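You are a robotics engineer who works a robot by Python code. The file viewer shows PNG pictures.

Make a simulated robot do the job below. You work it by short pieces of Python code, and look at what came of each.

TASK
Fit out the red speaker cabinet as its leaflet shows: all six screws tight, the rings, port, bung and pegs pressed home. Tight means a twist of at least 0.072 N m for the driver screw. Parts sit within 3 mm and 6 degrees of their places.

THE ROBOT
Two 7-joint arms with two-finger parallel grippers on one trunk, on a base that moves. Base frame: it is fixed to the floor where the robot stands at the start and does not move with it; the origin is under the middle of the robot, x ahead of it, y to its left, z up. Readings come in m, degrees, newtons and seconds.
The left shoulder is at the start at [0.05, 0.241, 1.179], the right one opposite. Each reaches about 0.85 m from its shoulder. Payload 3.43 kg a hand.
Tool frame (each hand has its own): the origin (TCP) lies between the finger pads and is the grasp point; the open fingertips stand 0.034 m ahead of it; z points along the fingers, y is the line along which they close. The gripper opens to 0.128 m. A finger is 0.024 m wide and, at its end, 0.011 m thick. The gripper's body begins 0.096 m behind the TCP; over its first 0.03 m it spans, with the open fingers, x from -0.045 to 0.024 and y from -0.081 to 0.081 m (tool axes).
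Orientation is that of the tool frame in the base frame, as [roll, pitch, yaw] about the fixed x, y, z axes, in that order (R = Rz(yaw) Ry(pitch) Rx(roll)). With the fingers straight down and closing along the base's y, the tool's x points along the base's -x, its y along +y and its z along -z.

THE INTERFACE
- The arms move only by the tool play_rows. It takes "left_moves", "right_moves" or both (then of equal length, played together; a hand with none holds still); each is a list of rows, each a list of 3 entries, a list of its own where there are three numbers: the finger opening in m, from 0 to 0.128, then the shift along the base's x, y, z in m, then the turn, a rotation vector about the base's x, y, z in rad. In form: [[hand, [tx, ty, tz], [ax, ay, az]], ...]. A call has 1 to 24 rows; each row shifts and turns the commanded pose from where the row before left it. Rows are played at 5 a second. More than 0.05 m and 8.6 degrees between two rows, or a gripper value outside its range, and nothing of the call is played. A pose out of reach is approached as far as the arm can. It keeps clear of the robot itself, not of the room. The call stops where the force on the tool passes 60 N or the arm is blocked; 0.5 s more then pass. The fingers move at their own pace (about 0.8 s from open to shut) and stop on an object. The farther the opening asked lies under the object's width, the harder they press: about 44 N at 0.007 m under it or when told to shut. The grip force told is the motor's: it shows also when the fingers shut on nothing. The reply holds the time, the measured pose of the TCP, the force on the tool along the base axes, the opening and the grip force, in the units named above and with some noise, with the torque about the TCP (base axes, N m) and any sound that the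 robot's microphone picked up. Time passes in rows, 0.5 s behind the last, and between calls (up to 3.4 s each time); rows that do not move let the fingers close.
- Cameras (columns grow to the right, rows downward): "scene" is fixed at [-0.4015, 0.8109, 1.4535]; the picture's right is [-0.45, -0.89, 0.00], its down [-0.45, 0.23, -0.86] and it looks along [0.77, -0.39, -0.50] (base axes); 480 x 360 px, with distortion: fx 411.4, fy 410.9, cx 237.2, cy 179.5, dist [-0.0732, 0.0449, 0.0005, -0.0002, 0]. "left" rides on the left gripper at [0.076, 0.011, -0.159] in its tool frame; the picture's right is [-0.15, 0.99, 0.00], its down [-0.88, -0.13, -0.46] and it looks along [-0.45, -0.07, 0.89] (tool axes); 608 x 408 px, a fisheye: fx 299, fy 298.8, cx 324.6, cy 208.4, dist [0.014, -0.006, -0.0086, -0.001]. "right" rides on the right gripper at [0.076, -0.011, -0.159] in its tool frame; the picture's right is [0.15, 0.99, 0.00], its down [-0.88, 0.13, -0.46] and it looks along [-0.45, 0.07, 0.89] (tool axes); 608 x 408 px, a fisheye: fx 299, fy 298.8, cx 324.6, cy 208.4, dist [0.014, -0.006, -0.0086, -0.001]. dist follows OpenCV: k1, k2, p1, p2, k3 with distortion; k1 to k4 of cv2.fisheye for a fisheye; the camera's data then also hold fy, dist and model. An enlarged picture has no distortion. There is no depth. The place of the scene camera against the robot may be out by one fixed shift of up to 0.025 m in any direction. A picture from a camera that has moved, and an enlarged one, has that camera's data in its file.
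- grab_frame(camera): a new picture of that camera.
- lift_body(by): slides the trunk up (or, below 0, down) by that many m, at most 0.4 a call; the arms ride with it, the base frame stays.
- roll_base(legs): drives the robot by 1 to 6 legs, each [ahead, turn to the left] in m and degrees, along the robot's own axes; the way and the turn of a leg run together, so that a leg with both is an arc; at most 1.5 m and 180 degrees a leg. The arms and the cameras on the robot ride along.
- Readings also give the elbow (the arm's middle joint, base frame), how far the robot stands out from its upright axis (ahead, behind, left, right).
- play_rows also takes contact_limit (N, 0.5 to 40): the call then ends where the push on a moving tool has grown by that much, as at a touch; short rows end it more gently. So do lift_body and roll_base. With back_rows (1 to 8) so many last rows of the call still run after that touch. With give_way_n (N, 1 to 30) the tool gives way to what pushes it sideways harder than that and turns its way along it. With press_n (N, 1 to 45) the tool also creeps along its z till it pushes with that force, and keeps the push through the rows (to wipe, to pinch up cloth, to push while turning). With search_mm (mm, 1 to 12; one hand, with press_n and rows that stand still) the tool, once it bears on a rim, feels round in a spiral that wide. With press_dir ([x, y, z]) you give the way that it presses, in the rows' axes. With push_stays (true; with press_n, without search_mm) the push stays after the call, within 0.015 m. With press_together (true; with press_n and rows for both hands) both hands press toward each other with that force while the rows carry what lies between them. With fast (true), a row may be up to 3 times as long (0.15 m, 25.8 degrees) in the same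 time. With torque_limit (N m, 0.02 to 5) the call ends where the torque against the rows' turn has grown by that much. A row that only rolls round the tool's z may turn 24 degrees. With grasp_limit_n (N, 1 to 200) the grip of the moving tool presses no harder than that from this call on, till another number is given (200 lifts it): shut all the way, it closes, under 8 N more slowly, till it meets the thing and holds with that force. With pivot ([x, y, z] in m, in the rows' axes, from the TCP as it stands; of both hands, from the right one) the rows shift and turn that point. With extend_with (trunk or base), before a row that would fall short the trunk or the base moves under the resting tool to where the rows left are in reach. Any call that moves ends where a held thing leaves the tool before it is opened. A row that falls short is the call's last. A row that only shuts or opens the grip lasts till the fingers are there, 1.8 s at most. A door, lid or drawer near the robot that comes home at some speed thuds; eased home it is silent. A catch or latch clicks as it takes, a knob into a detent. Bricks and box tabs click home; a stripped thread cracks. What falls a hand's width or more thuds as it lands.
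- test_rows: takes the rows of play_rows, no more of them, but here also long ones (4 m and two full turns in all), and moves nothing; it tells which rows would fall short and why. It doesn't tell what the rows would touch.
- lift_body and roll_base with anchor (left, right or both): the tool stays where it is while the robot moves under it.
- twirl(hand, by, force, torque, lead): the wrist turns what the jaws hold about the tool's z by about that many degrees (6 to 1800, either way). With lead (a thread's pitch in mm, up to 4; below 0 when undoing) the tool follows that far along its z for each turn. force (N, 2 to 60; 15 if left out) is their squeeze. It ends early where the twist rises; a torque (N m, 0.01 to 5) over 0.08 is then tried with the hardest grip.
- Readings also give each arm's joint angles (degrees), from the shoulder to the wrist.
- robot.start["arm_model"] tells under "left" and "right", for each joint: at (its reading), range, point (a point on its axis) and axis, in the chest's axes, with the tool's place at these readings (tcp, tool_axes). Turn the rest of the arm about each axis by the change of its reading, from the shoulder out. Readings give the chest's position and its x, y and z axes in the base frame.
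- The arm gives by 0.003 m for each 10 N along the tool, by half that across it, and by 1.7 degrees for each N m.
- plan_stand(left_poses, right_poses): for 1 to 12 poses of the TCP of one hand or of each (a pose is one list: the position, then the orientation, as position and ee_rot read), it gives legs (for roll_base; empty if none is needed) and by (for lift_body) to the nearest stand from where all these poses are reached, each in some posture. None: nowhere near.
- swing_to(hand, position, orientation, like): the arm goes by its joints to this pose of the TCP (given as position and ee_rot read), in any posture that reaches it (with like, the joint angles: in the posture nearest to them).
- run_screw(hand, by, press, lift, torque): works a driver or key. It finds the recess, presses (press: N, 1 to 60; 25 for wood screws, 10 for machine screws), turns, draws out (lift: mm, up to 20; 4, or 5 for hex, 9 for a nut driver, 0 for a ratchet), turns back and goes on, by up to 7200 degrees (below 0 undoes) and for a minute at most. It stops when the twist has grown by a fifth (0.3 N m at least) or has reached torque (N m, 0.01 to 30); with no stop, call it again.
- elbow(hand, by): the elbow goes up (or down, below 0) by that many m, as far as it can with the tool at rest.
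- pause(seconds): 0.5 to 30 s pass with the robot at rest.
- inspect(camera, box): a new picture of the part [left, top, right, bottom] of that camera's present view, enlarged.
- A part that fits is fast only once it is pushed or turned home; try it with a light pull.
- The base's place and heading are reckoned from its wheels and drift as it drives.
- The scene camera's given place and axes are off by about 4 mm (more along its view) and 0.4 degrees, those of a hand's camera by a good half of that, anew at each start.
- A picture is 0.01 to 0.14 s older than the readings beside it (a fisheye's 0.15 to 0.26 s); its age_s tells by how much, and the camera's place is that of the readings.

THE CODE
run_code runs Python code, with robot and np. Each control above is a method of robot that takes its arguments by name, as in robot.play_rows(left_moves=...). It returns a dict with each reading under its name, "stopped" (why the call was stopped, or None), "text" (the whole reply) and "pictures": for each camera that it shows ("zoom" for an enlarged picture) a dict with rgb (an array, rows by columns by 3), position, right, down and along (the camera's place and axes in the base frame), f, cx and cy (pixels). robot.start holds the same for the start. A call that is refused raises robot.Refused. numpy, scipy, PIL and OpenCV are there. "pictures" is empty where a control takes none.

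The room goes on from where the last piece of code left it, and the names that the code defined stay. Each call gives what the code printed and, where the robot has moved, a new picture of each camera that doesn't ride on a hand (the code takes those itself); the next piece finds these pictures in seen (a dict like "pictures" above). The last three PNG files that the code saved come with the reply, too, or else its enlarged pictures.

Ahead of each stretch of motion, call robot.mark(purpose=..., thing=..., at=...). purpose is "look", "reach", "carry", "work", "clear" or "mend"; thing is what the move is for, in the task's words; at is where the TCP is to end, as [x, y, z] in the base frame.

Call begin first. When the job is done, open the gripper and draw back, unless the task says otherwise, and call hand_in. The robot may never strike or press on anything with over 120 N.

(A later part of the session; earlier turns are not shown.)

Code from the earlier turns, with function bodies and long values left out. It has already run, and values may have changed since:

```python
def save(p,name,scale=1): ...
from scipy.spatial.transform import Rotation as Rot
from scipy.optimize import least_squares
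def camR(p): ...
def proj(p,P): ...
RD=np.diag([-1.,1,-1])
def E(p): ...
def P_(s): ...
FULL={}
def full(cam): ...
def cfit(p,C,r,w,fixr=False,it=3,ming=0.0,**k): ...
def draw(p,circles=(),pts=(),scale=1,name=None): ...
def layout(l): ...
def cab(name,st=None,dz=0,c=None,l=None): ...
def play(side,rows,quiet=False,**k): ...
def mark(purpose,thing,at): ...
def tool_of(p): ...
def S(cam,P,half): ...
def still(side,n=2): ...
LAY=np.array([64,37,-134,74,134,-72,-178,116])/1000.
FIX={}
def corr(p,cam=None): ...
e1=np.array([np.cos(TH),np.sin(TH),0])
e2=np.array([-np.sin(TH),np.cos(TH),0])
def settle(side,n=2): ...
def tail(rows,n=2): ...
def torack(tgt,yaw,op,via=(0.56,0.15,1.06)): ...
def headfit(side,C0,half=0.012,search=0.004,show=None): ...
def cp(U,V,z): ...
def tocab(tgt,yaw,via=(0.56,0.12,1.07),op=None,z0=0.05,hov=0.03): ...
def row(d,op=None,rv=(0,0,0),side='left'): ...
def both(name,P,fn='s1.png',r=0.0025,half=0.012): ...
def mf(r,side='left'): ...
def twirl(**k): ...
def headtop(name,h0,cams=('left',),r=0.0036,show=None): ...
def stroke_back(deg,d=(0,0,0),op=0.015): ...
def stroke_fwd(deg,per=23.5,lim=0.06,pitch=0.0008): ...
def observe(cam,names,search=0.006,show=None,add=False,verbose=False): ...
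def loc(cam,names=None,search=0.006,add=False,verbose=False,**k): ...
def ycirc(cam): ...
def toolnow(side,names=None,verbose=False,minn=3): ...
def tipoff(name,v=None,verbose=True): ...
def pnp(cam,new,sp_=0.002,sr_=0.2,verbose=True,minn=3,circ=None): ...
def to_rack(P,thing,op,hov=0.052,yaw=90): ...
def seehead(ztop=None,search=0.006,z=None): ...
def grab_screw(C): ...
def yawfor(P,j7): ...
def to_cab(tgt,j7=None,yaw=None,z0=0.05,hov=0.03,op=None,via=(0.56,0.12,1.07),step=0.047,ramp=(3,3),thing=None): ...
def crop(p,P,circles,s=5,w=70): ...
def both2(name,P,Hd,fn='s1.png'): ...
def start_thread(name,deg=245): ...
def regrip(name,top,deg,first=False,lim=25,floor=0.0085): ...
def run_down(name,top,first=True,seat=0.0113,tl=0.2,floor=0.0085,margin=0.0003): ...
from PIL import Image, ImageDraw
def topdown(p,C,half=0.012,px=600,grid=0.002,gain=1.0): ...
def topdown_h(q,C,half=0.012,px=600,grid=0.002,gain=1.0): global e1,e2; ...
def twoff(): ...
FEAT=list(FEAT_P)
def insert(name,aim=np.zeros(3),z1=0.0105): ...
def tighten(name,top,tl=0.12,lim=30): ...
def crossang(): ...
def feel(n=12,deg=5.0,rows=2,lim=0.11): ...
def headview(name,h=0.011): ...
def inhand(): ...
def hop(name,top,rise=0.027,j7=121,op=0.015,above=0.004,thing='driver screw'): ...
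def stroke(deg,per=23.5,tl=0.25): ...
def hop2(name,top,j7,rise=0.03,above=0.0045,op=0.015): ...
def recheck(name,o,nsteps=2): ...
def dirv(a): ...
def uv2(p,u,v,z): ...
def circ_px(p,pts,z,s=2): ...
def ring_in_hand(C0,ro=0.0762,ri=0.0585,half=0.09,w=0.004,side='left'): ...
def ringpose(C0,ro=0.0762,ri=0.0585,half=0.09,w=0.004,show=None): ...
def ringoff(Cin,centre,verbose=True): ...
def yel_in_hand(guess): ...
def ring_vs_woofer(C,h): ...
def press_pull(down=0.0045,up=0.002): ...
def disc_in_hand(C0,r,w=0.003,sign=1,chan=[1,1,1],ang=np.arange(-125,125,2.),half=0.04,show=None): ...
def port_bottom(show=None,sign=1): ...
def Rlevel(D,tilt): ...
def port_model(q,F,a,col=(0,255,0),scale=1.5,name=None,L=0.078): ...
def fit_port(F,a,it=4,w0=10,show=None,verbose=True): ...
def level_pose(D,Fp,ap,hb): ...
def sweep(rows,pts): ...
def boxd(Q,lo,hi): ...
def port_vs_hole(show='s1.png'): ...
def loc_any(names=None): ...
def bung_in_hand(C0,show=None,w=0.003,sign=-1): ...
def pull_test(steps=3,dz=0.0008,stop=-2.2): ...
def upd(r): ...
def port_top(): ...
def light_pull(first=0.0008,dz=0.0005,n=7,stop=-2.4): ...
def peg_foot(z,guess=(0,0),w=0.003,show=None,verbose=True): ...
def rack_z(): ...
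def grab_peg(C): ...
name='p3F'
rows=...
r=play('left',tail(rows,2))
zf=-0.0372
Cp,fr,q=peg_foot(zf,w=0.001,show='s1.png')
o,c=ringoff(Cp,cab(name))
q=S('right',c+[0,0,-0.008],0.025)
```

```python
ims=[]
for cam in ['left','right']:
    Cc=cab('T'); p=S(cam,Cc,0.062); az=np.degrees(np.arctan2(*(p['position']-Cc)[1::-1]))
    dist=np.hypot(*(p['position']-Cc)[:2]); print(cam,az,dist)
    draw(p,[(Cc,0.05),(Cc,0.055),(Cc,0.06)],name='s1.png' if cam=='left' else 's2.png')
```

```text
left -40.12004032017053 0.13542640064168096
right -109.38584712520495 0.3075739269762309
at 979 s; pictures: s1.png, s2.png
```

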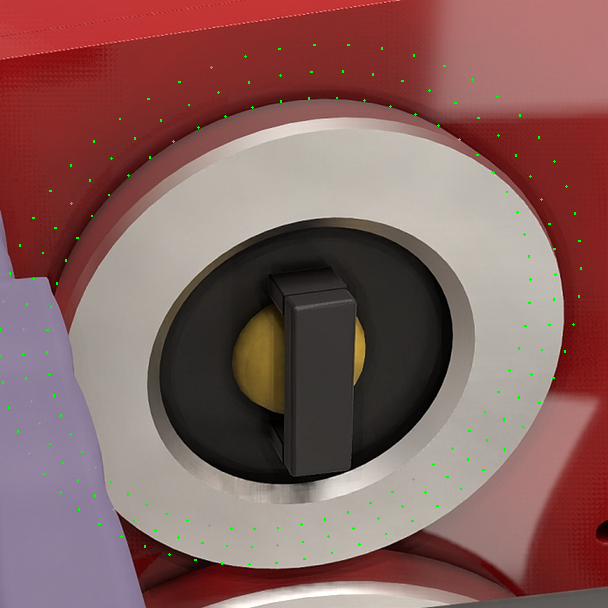

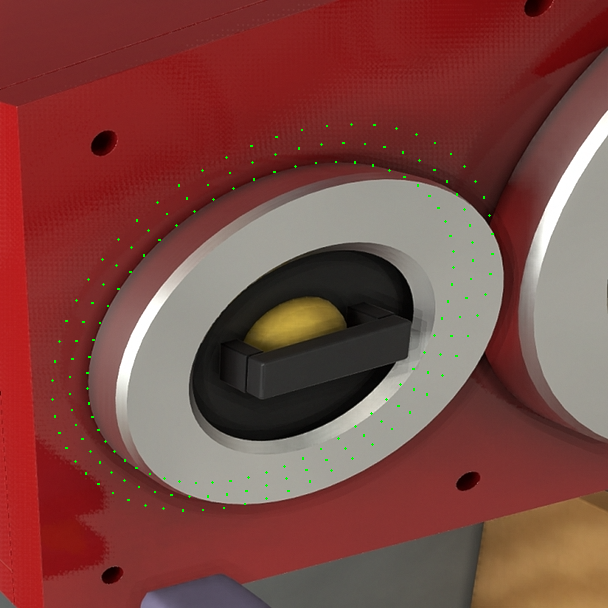

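```python
PP={cam:S(cam,cab('T',dz=0.014),0.04) for cam in ['left','right']}
for z in [0.012,0.013,0.014,0.015,0.016]:
    out=[]
    for cam in ['left','right']:
        Cc,r_,res,fr,Q=cfit(PP[cam],cab('T',dz=z),0.027,0.003,chan=[1,1,1],sign=1,n=120,ming=3)
        out.append((np.round(E(Cc-cab('T'))*1000,2),round(r_*1000,2),round(res,3),round(fr,2)))
    print(z,out)
```

```text
0.012 [(array([-0.21,  0.53, 12.  ]), np.float64(29.09), 0.01, 1.0), (array([ 0.48,  0.62, 12.  ]), np.float64(29.11), 0.055, 0.84)]
0.013 [(array([ 0.09, -0.05, 13.  ]), np.float64(28.95), 0.01, 1.0), (array([-0.2 , -0.16, 13.  ]), np.float64(29.01), 0.055, 0.84)]
0.014 [(array([ 0.4 , -0.63, 14.  ]), np.float64(28.81), 0.01, 1.0), (array([-0.88, -0.94, 14.  ]), np.float64(28.91), 0.054, 0.85)]
0.015 [(array([ 0.71, -1.21, 15.  ]), np.float64(28.67), 0.01, 1.0), (array([-1.56, -1.72, 15.  ]), np.float64(28.82), 0.054, 0.85)]
0.016 [(array([ 1.02, -1.79, 16.  ]), np.float64(28.52), 0.01, 1.0), (array([-2.25, -2.51, 16.  ]), np.float64(28.72), 0.054, 0.85)]
at 979 s; pictures: 3645_zoom.png, 3646_zoom.png
```

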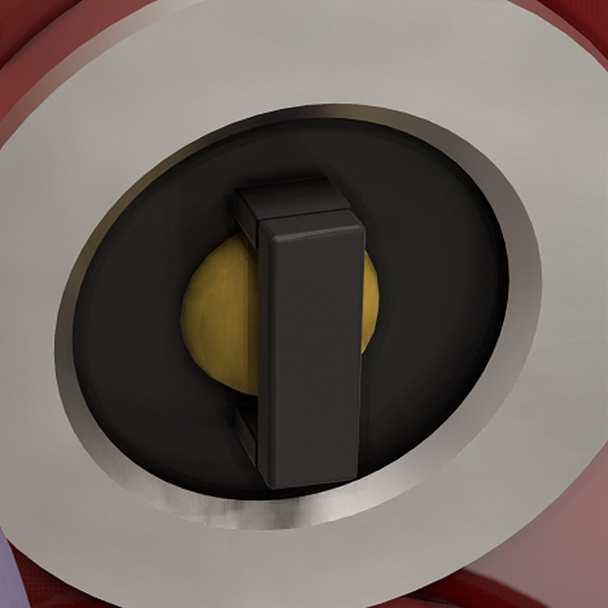

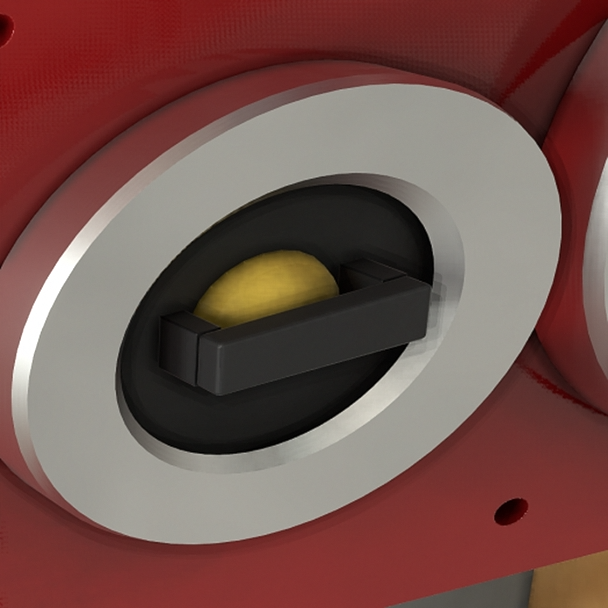

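```python
CIRC={'T':(cab('T',dz=0.013),0.02898,[1,1,1],1,0.003)}
def visible(cam,P,m=15):
    if cam not in FULL: full(cam)
    f=FULL[cam]; uv=np.array(proj(f,[P]))[0]; Hh,Ww=f['rgb'].shape[:2]
    return m<uv[0]<Ww-m and m<uv[1]<Hh-m
def getcirc(cam,k):
    Cc,r0,ch,sg,w=CIRC[k]
    if not visible(cam,Cc): return None
    try:
        p=S(cam,Cc,r0*1.15+0.005)
        C1,r1,res,fr,Q=cfit(p,Cc,r0,w,chan=ch,sign=sg,n=120,ming=3)
    except Exception as e: return None
    Q=Q[np.abs(np.hypot(*(Q-C1)[:,:2].T)-r1)<0.00015]
    if len(Q)<45 or abs(r1-r0)>0.0008 or np.linalg.norm(C1-Cc)>0.005: return None
    D=(Q-p['position'])@camR(p); return Cc,r0,D/np.linalg.norm(D,axis=1)[:,None],k
def locate(cam='left',names=None,verbose=True,sp_=0.002,sr_=0.2):
    FIX.pop(cam,None)
    new=list(observe(cam,FEAT if names is None else names)) if (FEAT if names is None else names) else []
    cs=[c_ for c_ in (getcirc(cam,k) for k in CIRC) if c_]
    f=FULL[cam]; g=corr(f,cam); p0=np.array(g['position']); R0=camR(g); srv=np.radians([sr_,sr_,0.8])
    while True:
        if len(new)+len(cs)<1: raise RuntimeError('no features')
        P=np.array([cab(n_) for n_,d in new]).reshape(-1,3); D=np.array([d for n_,d in new]).reshape(-1,3)
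        def fn(x):
            Rm=Rot.from_rotvec(x[3:]).as_matrix()@R0; o=p0+x[:3]; q=(P-o)@Rm; q/=np.linalg.norm(q,axis=1)[:,None]; ex_=[]
            for Cc,r0,Dc,k in cs:
                d=Dc@Rm.T; X=o+d*((Cc[2]-o[2])/d[:,2])[:,None]; ex_.append((np.hypot(*(X-Cc)[:,:2].T)-r0)/0.0004)
            return np.concatenate([((q-D)/0.0002).ravel()]+ex_+[x[:3]/sp_,x[3:]/srv])
        s=least_squares(fn,np.zeros(6),x_scale=1e-3); x=s.x; rr=np.linalg.norm(s.fun[:3*len(new)].reshape(-1,3),axis=1) if new else np.zeros(1)
        if rr.max()<4: break
        new.pop(int(rr.argmax()))
    FIX[cam]=(np.array(f['position']),p0+x[:3],Rot.from_rotvec(x[3:]).as_matrix()@R0,np.array(f['right']))
    if verbose: print(cam,[n_ for n_,d in new],[(c_[3],len(c_[2])) for c_ in cs],'dt',np.round(x[:3]*1000,1),'dr',np.round(np.degrees(x[3:]),2),'res',rr.max().round(1))
    return tool_of(corr(FULL[cam],cam))
def pegoff(Cp,name,names=None,verbose=True):
    tp,tR=locate('left',names,verbose=verbose); c=tp+tR@RD@Cp; o=c-cab(name)
    print('   off',np.round(E(o)*1000,2),'tilt',np.round(np.degrees(E(np.cross([0,0,-1],tR[:,2])))[:2],2),'z by reading %.1f'%((P_('left')[2]+Cp[2]-cab(name)[2])*1000)); return o,tR
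o,tR=pegoff(Cp,name)
o2,_=pegoff(Cp,name,names=['p2N','p3N'])
o3,_=pegoff(Cp,name,names=[])
d=-o+[0,0,0.0135]
r=play('left',tail([row(d*0.65),row(d*0.35)],3),contact_limit=3)
o,tR=pegoff(Cp,name)
```

```text
Traceback (most recent call last):
  File "code253", line 19, in locate
    cs=[c_ for c_ in (getcirc(cam,k) for k in CIRC) if c_]
                     ^^^^^^^^^^^^^^^^^^^^^^^^^^^^^^
  File "code253", line 19, in <genexpr>
    cs=[c_ for c_ in (getcirc(cam,k) for k in CIRC) if c_]
                      ~~~~~~~^^^^^^^
  File "code253", line 8, in getcirc
    if not visible(cam,Cc): return None
           ~~~~~~~^^^^^^^^
  File "code253", line 5, in visible
    return m<uv[0]<Ww-m and m<uv[1]<Hh-m
             ~~^^^
IndexError: invalid index to scalar variable.
at 979 s; pictures: 3651_zoom.png, 3652_zoom.png, 3653_zoom.png
```

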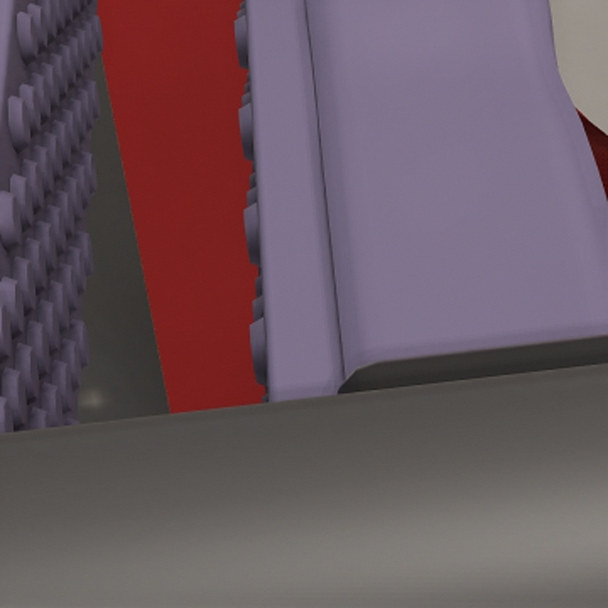

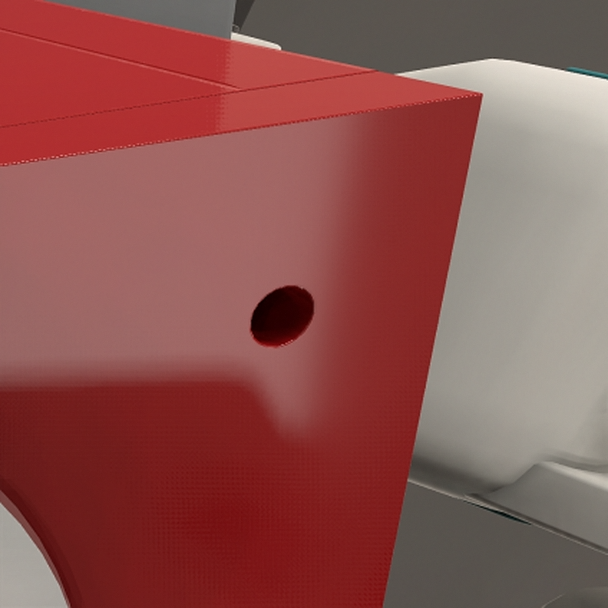

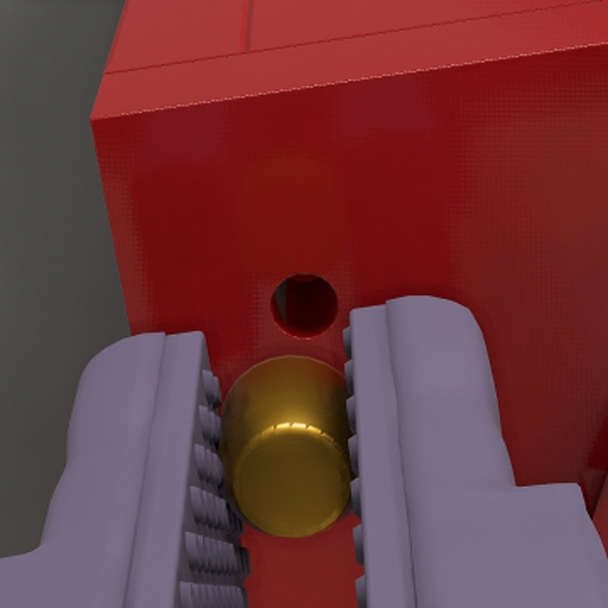

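```python
def visible(cam,P,m=15):
    if cam not in FULL: full(cam)
    f=FULL[cam]; uv=np.array(proj(f,[P])).reshape(-1); Hh,Ww=f['rgb'].shape[:2]
    return m<uv[0]<Ww-m and m<uv[1]<Hh-m
o,tR=pegoff(Cp,name)
o2,_=pegoff(Cp,name,names=['p2N','p3N'])
o3,_=pegoff(Cp,name,names=[])
Image.new('RGB',(8,8)).save('s1.png')
```

```text
left ['p2N', 'p3N', 'p3F'] [('T', 49)] dt [-2.2 -0.1  1.4] dr [ 0.16 -0.46 -0.1 ] res 3.9
   off [ 1.23  2.2  26.82] tilt [ 0.35 -0.39] z by reading 26.2
left ['p2N', 'p3N'] [('T', 49)] dt [-2.2  1.3  1. ] dr [ 0.03 -0.44  0.14] res 3.5
   off [ 1.18  3.19 26.25] tilt [ 0.23 -0.32] z by reading 26.2
left [] [('T', 50)] dt [-3.5  3.1 -3.7] dr [-0.04 -0.07 -0.06] res 0.0
   off [-0.28  5.51 21.52] tilt [0.3  0.04] z by reading 26.2
at 979 s; pictures: s1.png
```

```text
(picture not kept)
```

```python
def logim(p):
    q=dict(p); I=np.asarray(p['rgb']).astype(float); q['rgb']=np.clip(60*np.log((I+6)/6),0,255); return q
def getcirc(cam,k,show=None):
    Cc,r0,ch,sg,w=CIRC[k]
    if not visible(cam,Cc): return None
    try:
        p=S(cam,Cc,r0*1.15+0.005); pl=logim(p) if sg==1 else p
        C1,r1,res,fr,Q=cfit(pl,Cc,r0-(0.001 if sg==1 else 0),w,chan=ch,sign=sg,n=120,ming=1,it=4)
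    except Exception as e: print(k,e); return None
    Q=Q[np.abs(np.hypot(*(Q-C1)[:,:2].T)-r1)<0.00015]
    if show: draw(p,[],Q,name=show); print(np.round((C1-Cc)*1000,2),r1,res,fr,len(Q))
    if len(Q)<45 or abs(r1-r0)>0.0008 or np.linalg.norm(C1-Cc)>0.005: return None
    D=(Q-p['position'])@camR(p); return Cc,r0,D/np.linalg.norm(D,axis=1)[:,None],k
toolnow('left',verbose=True); g=getcirc('left','T',show='s1.png')
FIX.pop('left'); g=getcirc('left','T',show='s2.png')
o,tR=pegoff(Cp,name)
o2,_=pegoff(Cp,name,names=['p2N','p3N'])
o3,_=pegoff(Cp,name,names=[])
```

```text
left ['p2N', 'p3N', 'p3F'] circ False dt [-0.1  0.7  0.1] dr [0.04 0.04 0.02] res 0.1
[ 0.14 -0.05  0.  ] 0.028901244679797274 0.013319659946359197 1.0 118
[ 0.55 -1.01  0.  ] 0.028859546635485334 0.013324888564597223 1.0 118
left ['p2N', 'p3N', 'p3F'] [('T', 118)] dt [-0.7  0.2  0.5] dr [ 0.14 -0.1  -0.03] res 0.8
   off [ 1.5   2.3  25.92] tilt [ 0.46 -0.05] z by reading 26.2
left ['p2N', 'p3N'] [('T', 118)] dt [-0.7  0.4  0.5] dr [ 0.12 -0.11  0.01] res 0.5
   off [ 1.53  2.4  25.95] tilt [ 0.44 -0.05] z by reading 26.2
left [] [('T', 118)] dt [-0.2  0.4  0.7] dr [ 0.04  0.02 -0.07] res 0.0
   off [ 1.59  2.12 26.05] tilt [0.42 0.1 ] z by reading 26.2
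at 979 s; pictures: s1.png, s2.png
```

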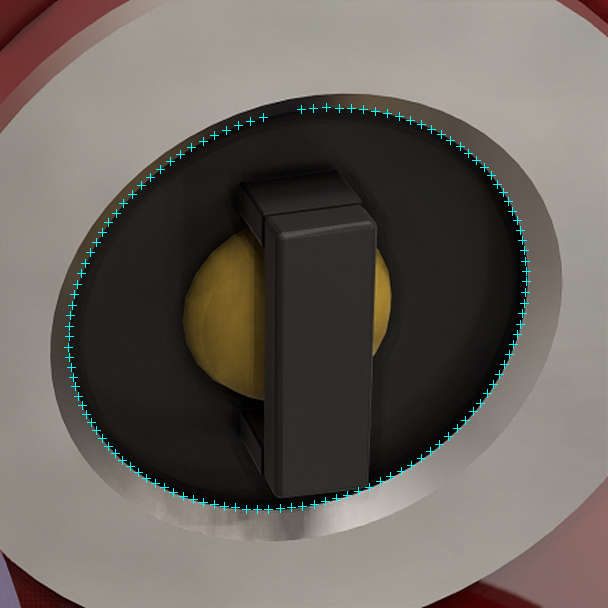

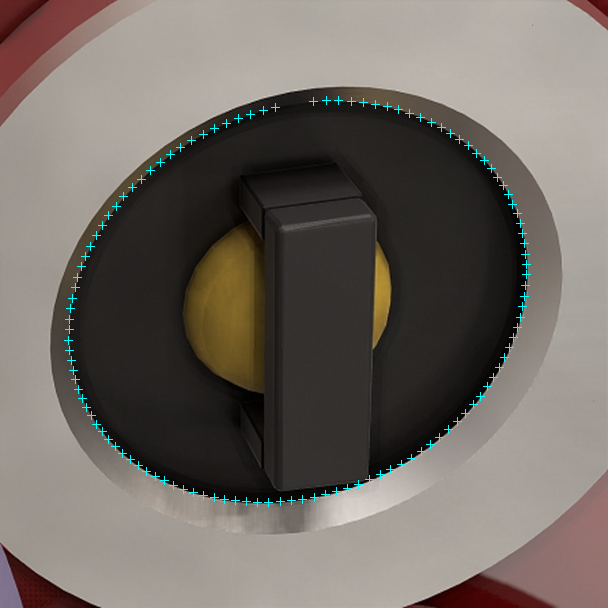

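```python
CIRC['T']=(cab('T',dz=0.013),0.02891,[1,1,1],1,0.003)
o,tR=pegoff(Cp,name)
d=-o+[0,0,0.013]
r=play('left',tail([row(d*0.65),row(d*0.35)],3),contact_limit=3)
o,tR=pegoff(Cp,name)
q=S('left',cab(name,dz=0.01),0.02); draw(q,[(cab(name),0.00335)],name='s1.png')
```

```text
left ['p2N', 'p3N', 'p3F'] [('T', 118)] dt [-0.5  0.4  0.3] dr [ 0.1  -0.06 -0.01] res 0.6
   off [ 1.51  2.38 25.75] tilt [0.44 0.  ] z by reading 26.2
t 980.8 | left E [ 0.5793 -0.3423  1.0388] yaw 90.0 rot [179.7   0.2] F [0.2, 0.0, -0.9] M [0.02, 0.02, 0.01] open 0.0114 grip 25.5 q [101 -14 -89  42 -81  97 -13] | left_mean force: [0.17, 0.15, -0.05] | right_mean force: [0.27, 0.24, -0.23] | left joints allow a turn about the tool's z of: [160.0, -180.0]
left ['p3N'] [('T', 116)] dt [ 0.1  1.2 -0.5] dr [ 0.09 -0.03  0.17] res 0.1
   off [ 0.81 -0.04 13.41] tilt [0.35 0.1 ] z by reading 12.7
at 981 s; pictures: scene, s1.png
```

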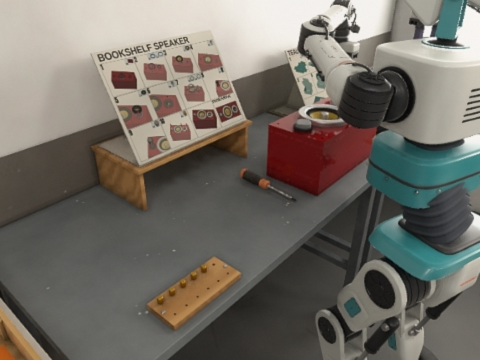

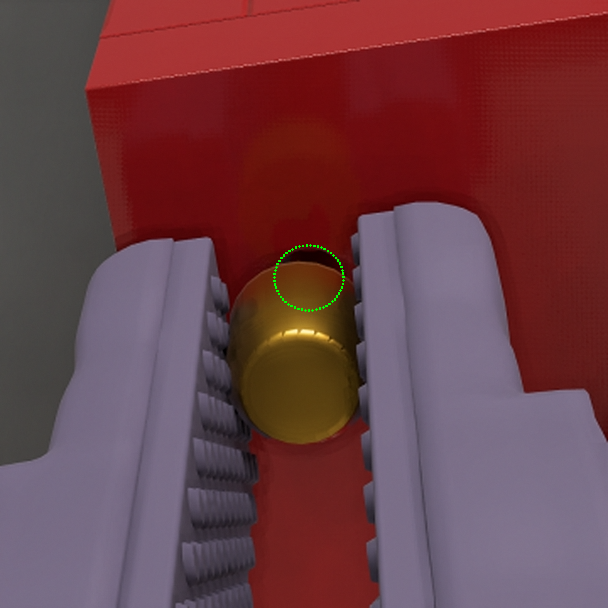

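```python
mark('work','gold peg',cab(name,dz=0.0372))
lat=-o*[1,1,0]*1.1
r=play('left',[row(lat+[0,0,-0.001]),row([0,0,-0.002])]+[row([0,0,-0.002])]*5+still('left',2),contact_limit=3)
print(r['stopped'])
o,tR=pegoff(Cp,name)
q=S('left',cab(name,dz=0.005),0.02); draw(q,[(cab(name),0.00653)],name='s1.png')
```

```text
t 982.6 | left E [ 0.5793 -0.3405  1.0303] yaw 90.0 rot [179.8   0.2] F [0.3, 0.7, -1.3] M [0.05, -0.02, 0.01] open 0.0114 grip 25.4 q [100 -14 -90  43 -82  96 -12] | left joints allow a turn about the tool's z of: [160.0, -180.0] | stopped in row 7 (left hand): the force on the tool changed by as much as was asked; the commanded pose now lies on the row's line, as far along as the tool got | STOPPED: stopped in row 7 (left hand): the force on the tool changed by as much as was asked; the commanded pose now lies on the row's line, as far along as the tool got
stopped in row 7 (left hand): the force on the tool changed by as much as was asked; the commanded pose now lies on the row's line, as far along as the tool got
left ['p3N'] [('T', 117)] dt [ 0.5  0.5 -0.3] dr [ 0.08 -0.05  0.22] res 0.1
   off [0.05 1.35 3.69] tilt [0.41 0.14] z by reading 4.2
at 983 s; pictures: scene, s1.png
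```

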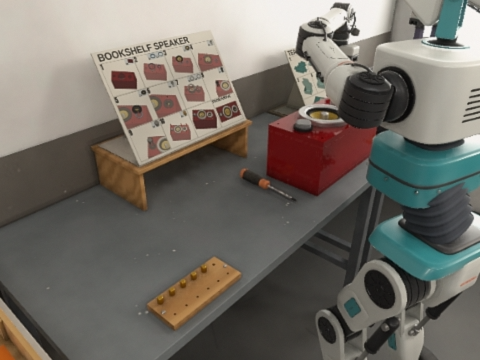

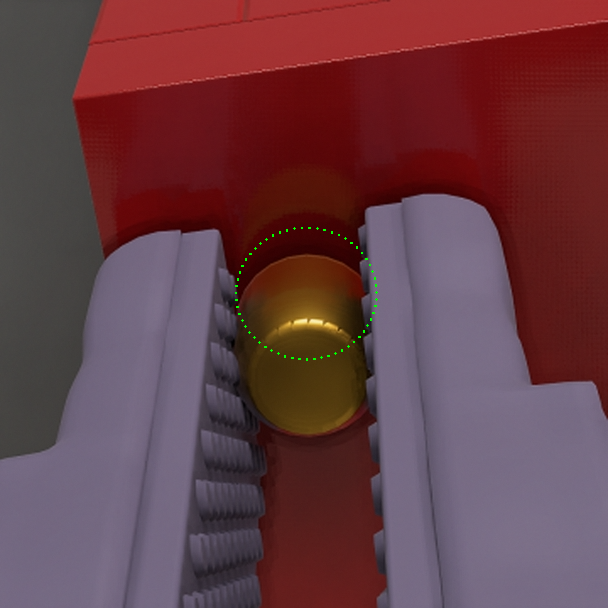

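```python
r=settle('left',3); print(mf(r), r['left_moment'])
C2,fr,q=peg_foot(zf,w=0.001,show='s1.png')
o,tR=pegoff(C2,name)
print(locate('right'))
q=S('right',cab(name,dz=0.004),0.02); draw(q,[(cab(name),0.00335)],name='s2.png')
```

```text
[ 0.49  1.96 -0.41] [0.08, -0.03, -0.04]
foot [ -0.24  -0.21 -37.2 ] res 0.04 fr 0.82 free r 6.10
left ['p3N'] [('T', 115)] dt [ 0.7  0.1 -0.1] dr [0.06 0.02 0.16] res 0.1
   off [0.01 1.01 4.64] tilt [ 0.41 -0.06] z by reading 4.3
right ['p2N', 'p2F', 'p3N'] [('T', 101)] dt [0.3 3.6 2. ] dr [-0.13  0.09  0.12] res 1.7
(array([ 0.5545, -0.3748,  1.1405]), array([[-0.9944,  0.1054,  0.0044],
       [ 0.1053,  0.9944, -0.0061],
       [-0.005 , -0.0057, -1.    ]]))
at 983 s; pictures: scene, s1.png, s2.png
```

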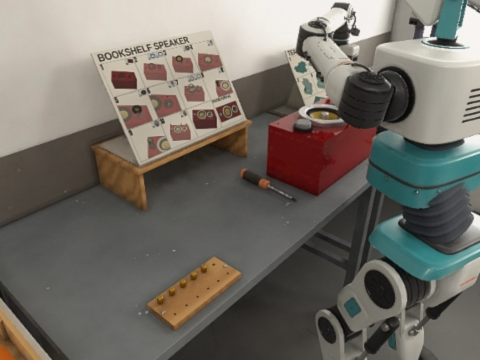

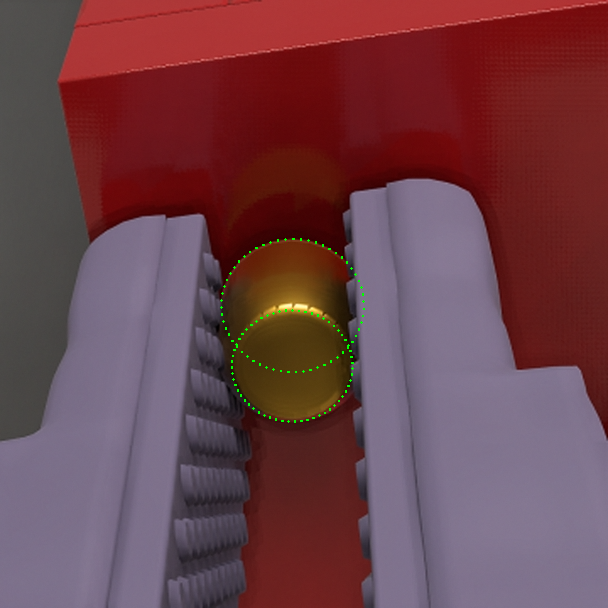

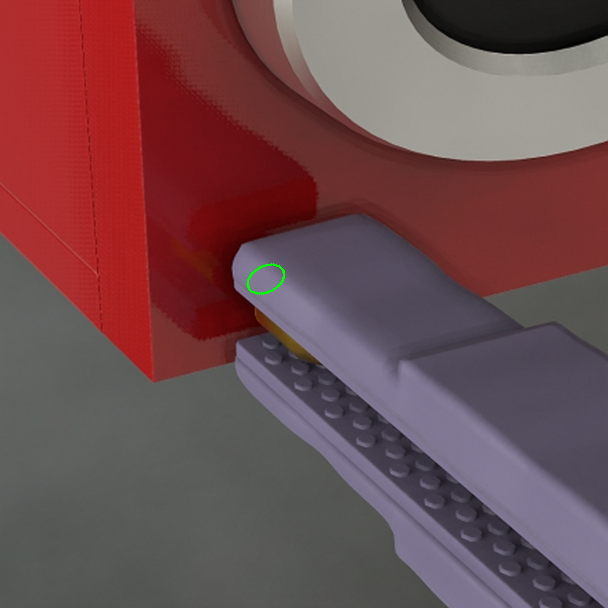

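```python
F=mf(r); lat=np.r_[F[:2],0]/np.hypot(*F[:2])*0.0005
r=play('left',[row(lat+[0,0,-0.001])]+[row([0,0,-0.0015])]*3+still('left',3),contact_limit=6)
print(r['stopped'],mf(r))
C2,fr,q=peg_foot(zf,w=0.001)
o,tR=pegoff(C2,name)
q=S('left',cab(name,dz=0.005),0.02); draw(q,[(cab(name),0.00653)],name='s1.png')
```

```text
t 984.9 | left E [ 0.5781 -0.3397  1.029 ] yaw 90.1 rot [-179.7    0. ] F [1.1, 1.3, -1.5] M [0.1, -0.03, 0.0] open 0.0114 grip 25.4 q [100 -13 -90  45 -82  96 -11] | left joints allow a turn about the tool's z of: [160.0, -180.0] | stopped in row 5 (left hand): the force on the tool changed by as much as was asked; the commanded pose now lies on the row's line, as far along as the tool got | STOPPED: stopped in row 5 (left hand): the force on the tool changed by as much as was asked; the commanded pose now lies on the row's line, as far along as the tool got
stopped in row 5 (left hand): the force on the tool changed by as much as was asked; the commanded pose now lies on the row's line, as far along as the tool got [ 1.1  1.3 -1.5]
foot [ -0.23  -0.19 -37.2 ] res 0.05 fr 0.82 free r 6.12
left ['p3N'] [('T', 116)] dt [0.9 0.1 0.6] dr [ 0.03 -0.02  0.19] res 0.0
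   off [-0.04  1.21  2.64] tilt [ 0.15 -0.24] z by reading 2.9
at 985 s; pictures: scene, s1.png
```

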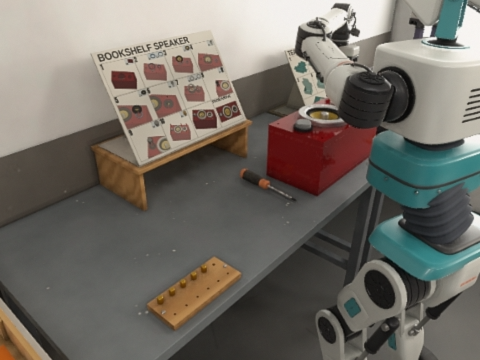

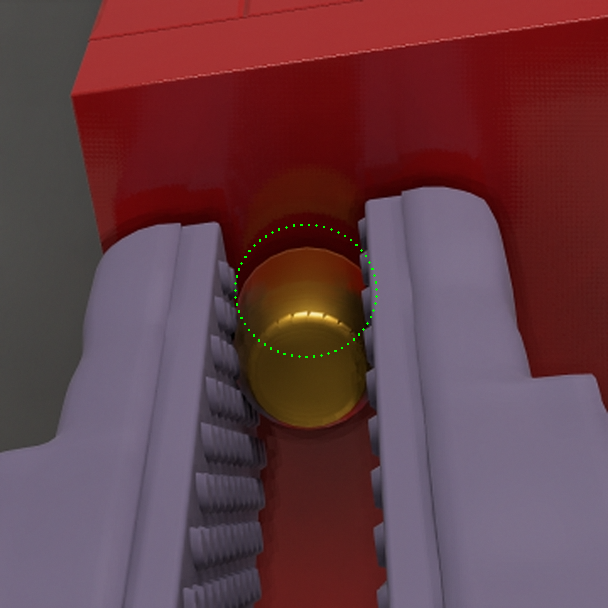

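```python
locate('left'); pl=S('left',cab(name)+0.004*e1-0.006*e2,0.028)
loc('right',names=['p2N','p2F','p3N'],verbose=True); pr=S('right',cab(name),0.03)
a=topdown(pl,cab(name),half=0.026,px=780,gain=1.3); b=topdown(pr,cab(name),half=0.026,px=780,gain=1.3)
a.save('s1.png'); b.save('s2.png')
pr2=S('right',cab('p3N'),0.03); topdown(pr2,cab('p3N'),half=0.026,px=780,gain=1.3).save('s3.png')
```

```text
left ['p3N'] [('T', 116)] dt [0.9 0.1 0.6] dr [ 0.03 -0.02  0.19] res 0.0
p2N [-0.9 -3.9] r 3.24 res 0.05 fr 1.00 sc 86 [122.  17.  19.] True
p2F [-0.6 -3.7] r 3.35 res 0.03 fr 1.00 sc 96 [133.  54.  51.] True
p3N [-1.  -3.6] r 3.33 res 0.03 fr 1.00 sc 106 [151.  37.  36.] True
right ['p2N', 'p2F', 'p3N'] circ False dt [0.9 3.3 0.2] dr [0.04 0.18 0.1 ] res 0.3
at 985 s; pictures: s1.png, s2.png, s3.png
```

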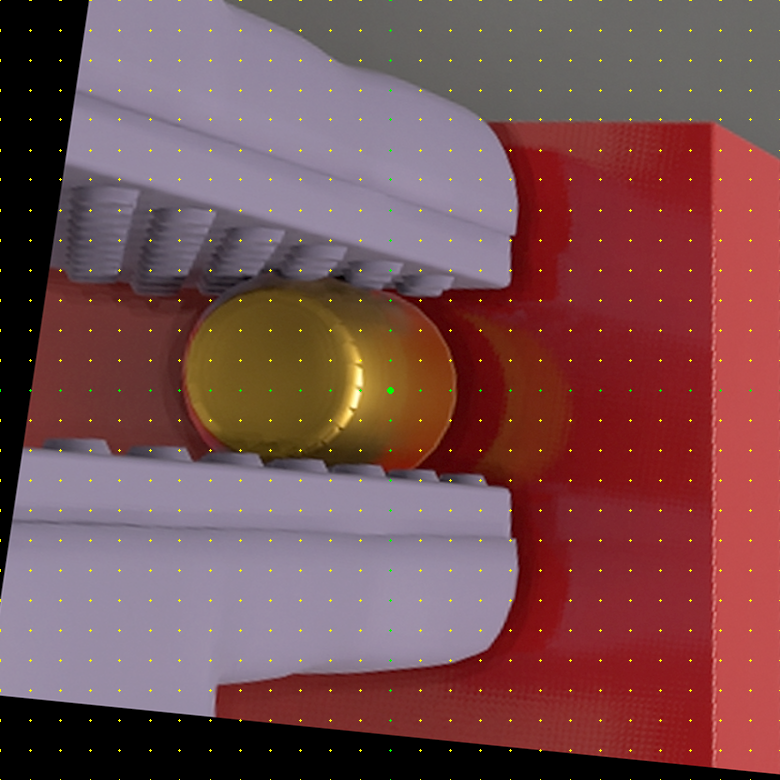

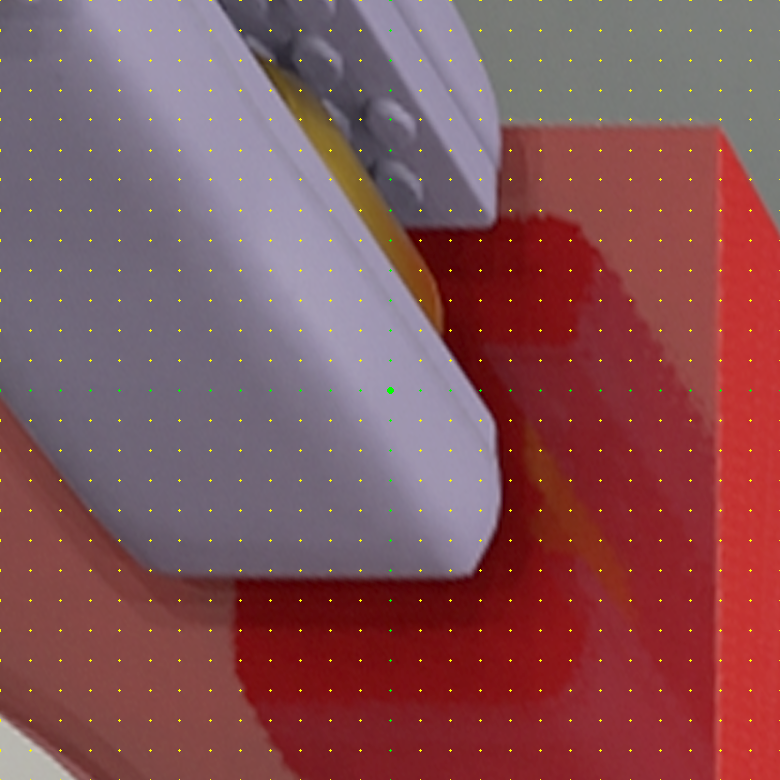

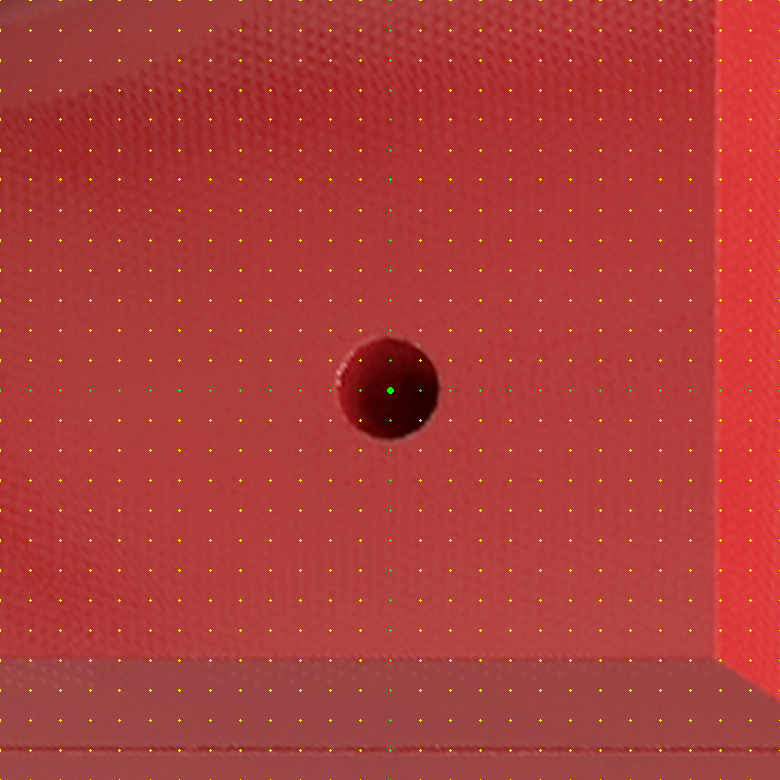

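```python
lat=np.array([1.1,1.3,0]); lat*=0.0006/np.linalg.norm(lat)
r=play('left',[row(lat+[0,0,-0.001])]+[row([0,0,-0.0015])]*3+still('left',3))
print(r['stopped'],mf(r),r['left_moment'])
zf=-0.0352
C2,fr,q=peg_foot(zf,guess=(0.0008,0),w=0.001)
o,tR=pegoff(C2,name)
pl=S('left',cab(name)+0.004*e1-0.006*e2,0.028); topdown(pl,cab(name),half=0.026,px=780,gain=1.3).save('s1.png')
loc('right',names=['p2N','p2F','p3N']); pr=S('right',cab(name),0.03); topdown(pr,cab(name),half=0.026,px=780,gain=1.3).save('s2.png')
```

```text
t 986.4 | left E [ 0.5781 -0.3394  1.0285] yaw 90.1 rot [-179.7   -0.2] F [0.3, 1.3, 6.4] M [0.02, 0.02, 0.03] open 0.0114 grip 25.6 q [100 -13 -90  45 -82  95 -11] | left_mean force: [0.4, 0.71, 6.64] | right_mean force: [-0.2, -0.34, -0.15] | left joints allow a turn about the tool's z of: [160.0, -180.0]
None [0.4  0.71 6.64] [0.02, 0.02, 0.03]
foot [  1.7   -0.75 -35.2 ] res 0.22 fr 0.57 free r 6.94
left ['p3N'] [('T', 117)] dt [0.6 1.1 0.6] dr [0.07 0.   0.19] res 0.0
   off [0.54 3.12 4.25] tilt [-0.1  -0.31] z by reading 4.4
at 986 s; pictures: scene, s1.png, s2.png
```

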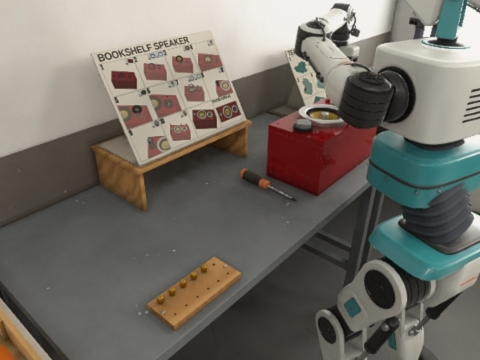

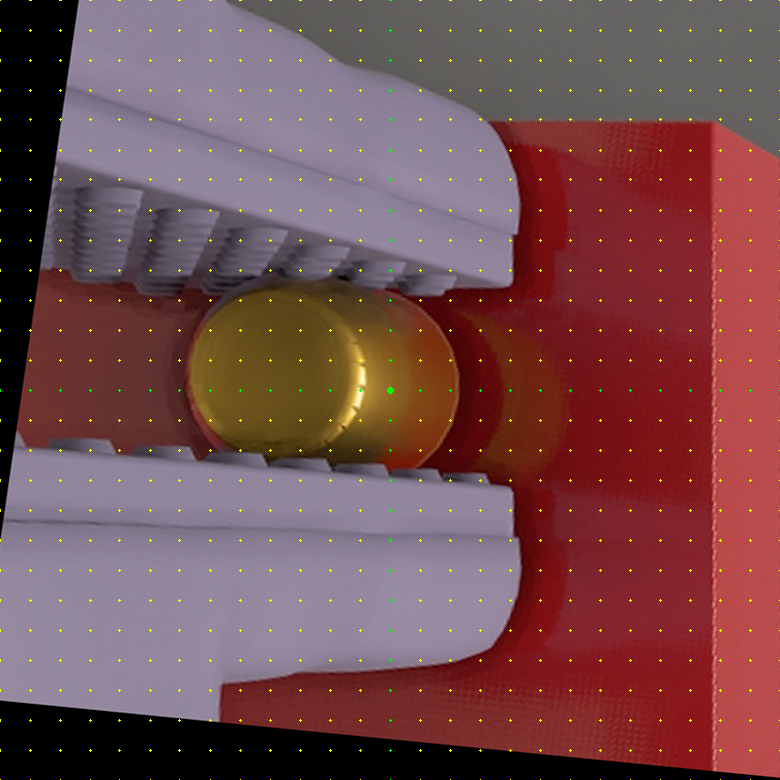

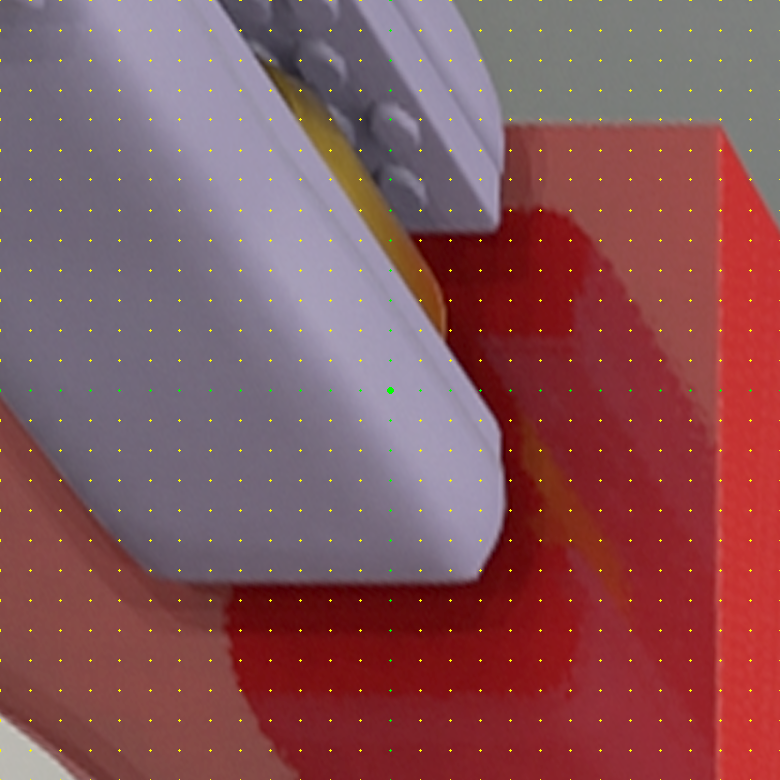

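```python
q=robot.inspect(camera='scene',box=[150,262,215,311])['pictures']['zoom']; save(q,'s1.png',2.5)
q=robot.inspect(camera='scene',box=[140,95,240,170])['pictures']['zoom']; save(q,'s2.png',2)
import glob,os
print(sorted(glob.glob('*.png'),key=os.path.getmtime)[-10:], len(glob.glob('*.png')))
print([f for f in glob.glob('*.png') if not f[0].isdigit()])
```

```text
['St.png', 'Sx.png', 'R.png', 'c.png', 'b.png', 'a.png', 'L.png', 's3.png', 's1.png', 's2.png'] 14
['s3.png', 'L.png', 'leaf.png', 'St.png', 'a.png', 'R.png', 'Sx.png', 'c.png', 's2.png', 'Lw0.png', 's1.png', 'Lc0.png', 'Rw0.png', 'b.png']
at 986 s; pictures: s1.png, s2.png
```

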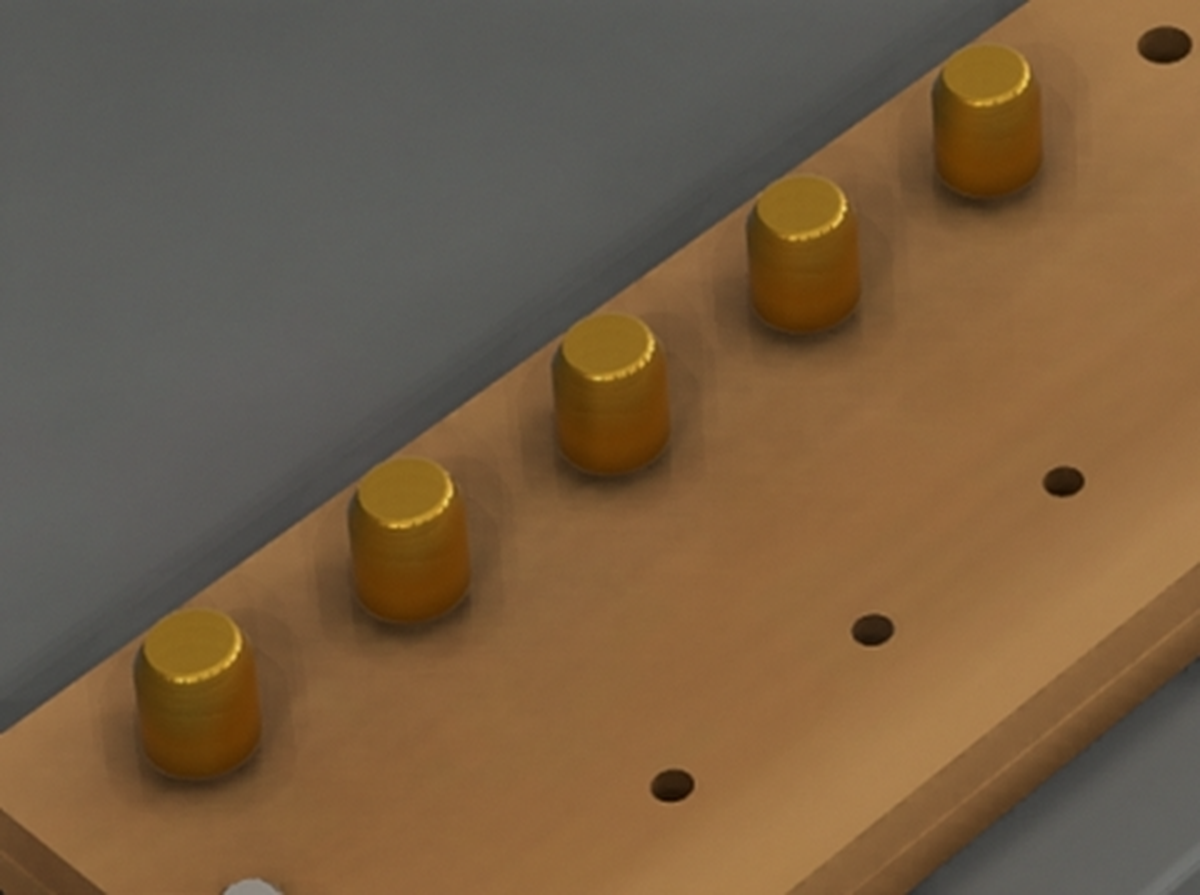

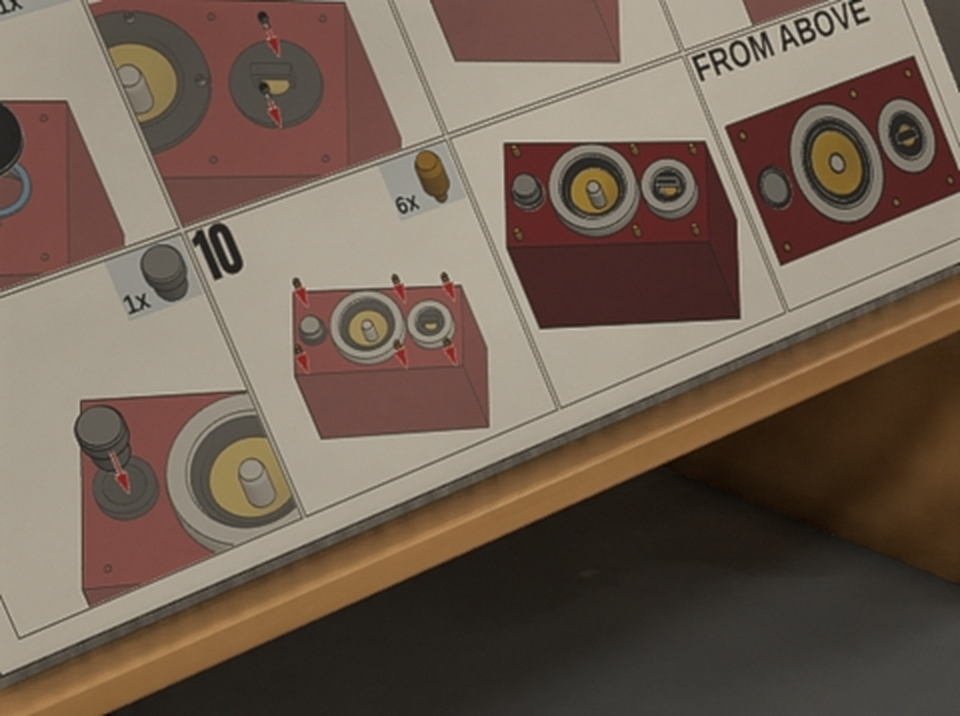

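```python
q=robot.inspect(camera='scene',box=[175,106,195,121])['pictures']['zoom']; save(q,'s1.png',1.5)
q=robot.inspect(camera='scene',box=[188,102,222,128])['pictures']['zoom']; save(q,'s2.png',2)
q=robot.inspect(camera='scene',box=[150,288,176,308])['pictures']['zoom']; save(q,'s3.png',1.5)
```

```text
at 986 s; pictures: s1.png, s2.png, s3.png
```

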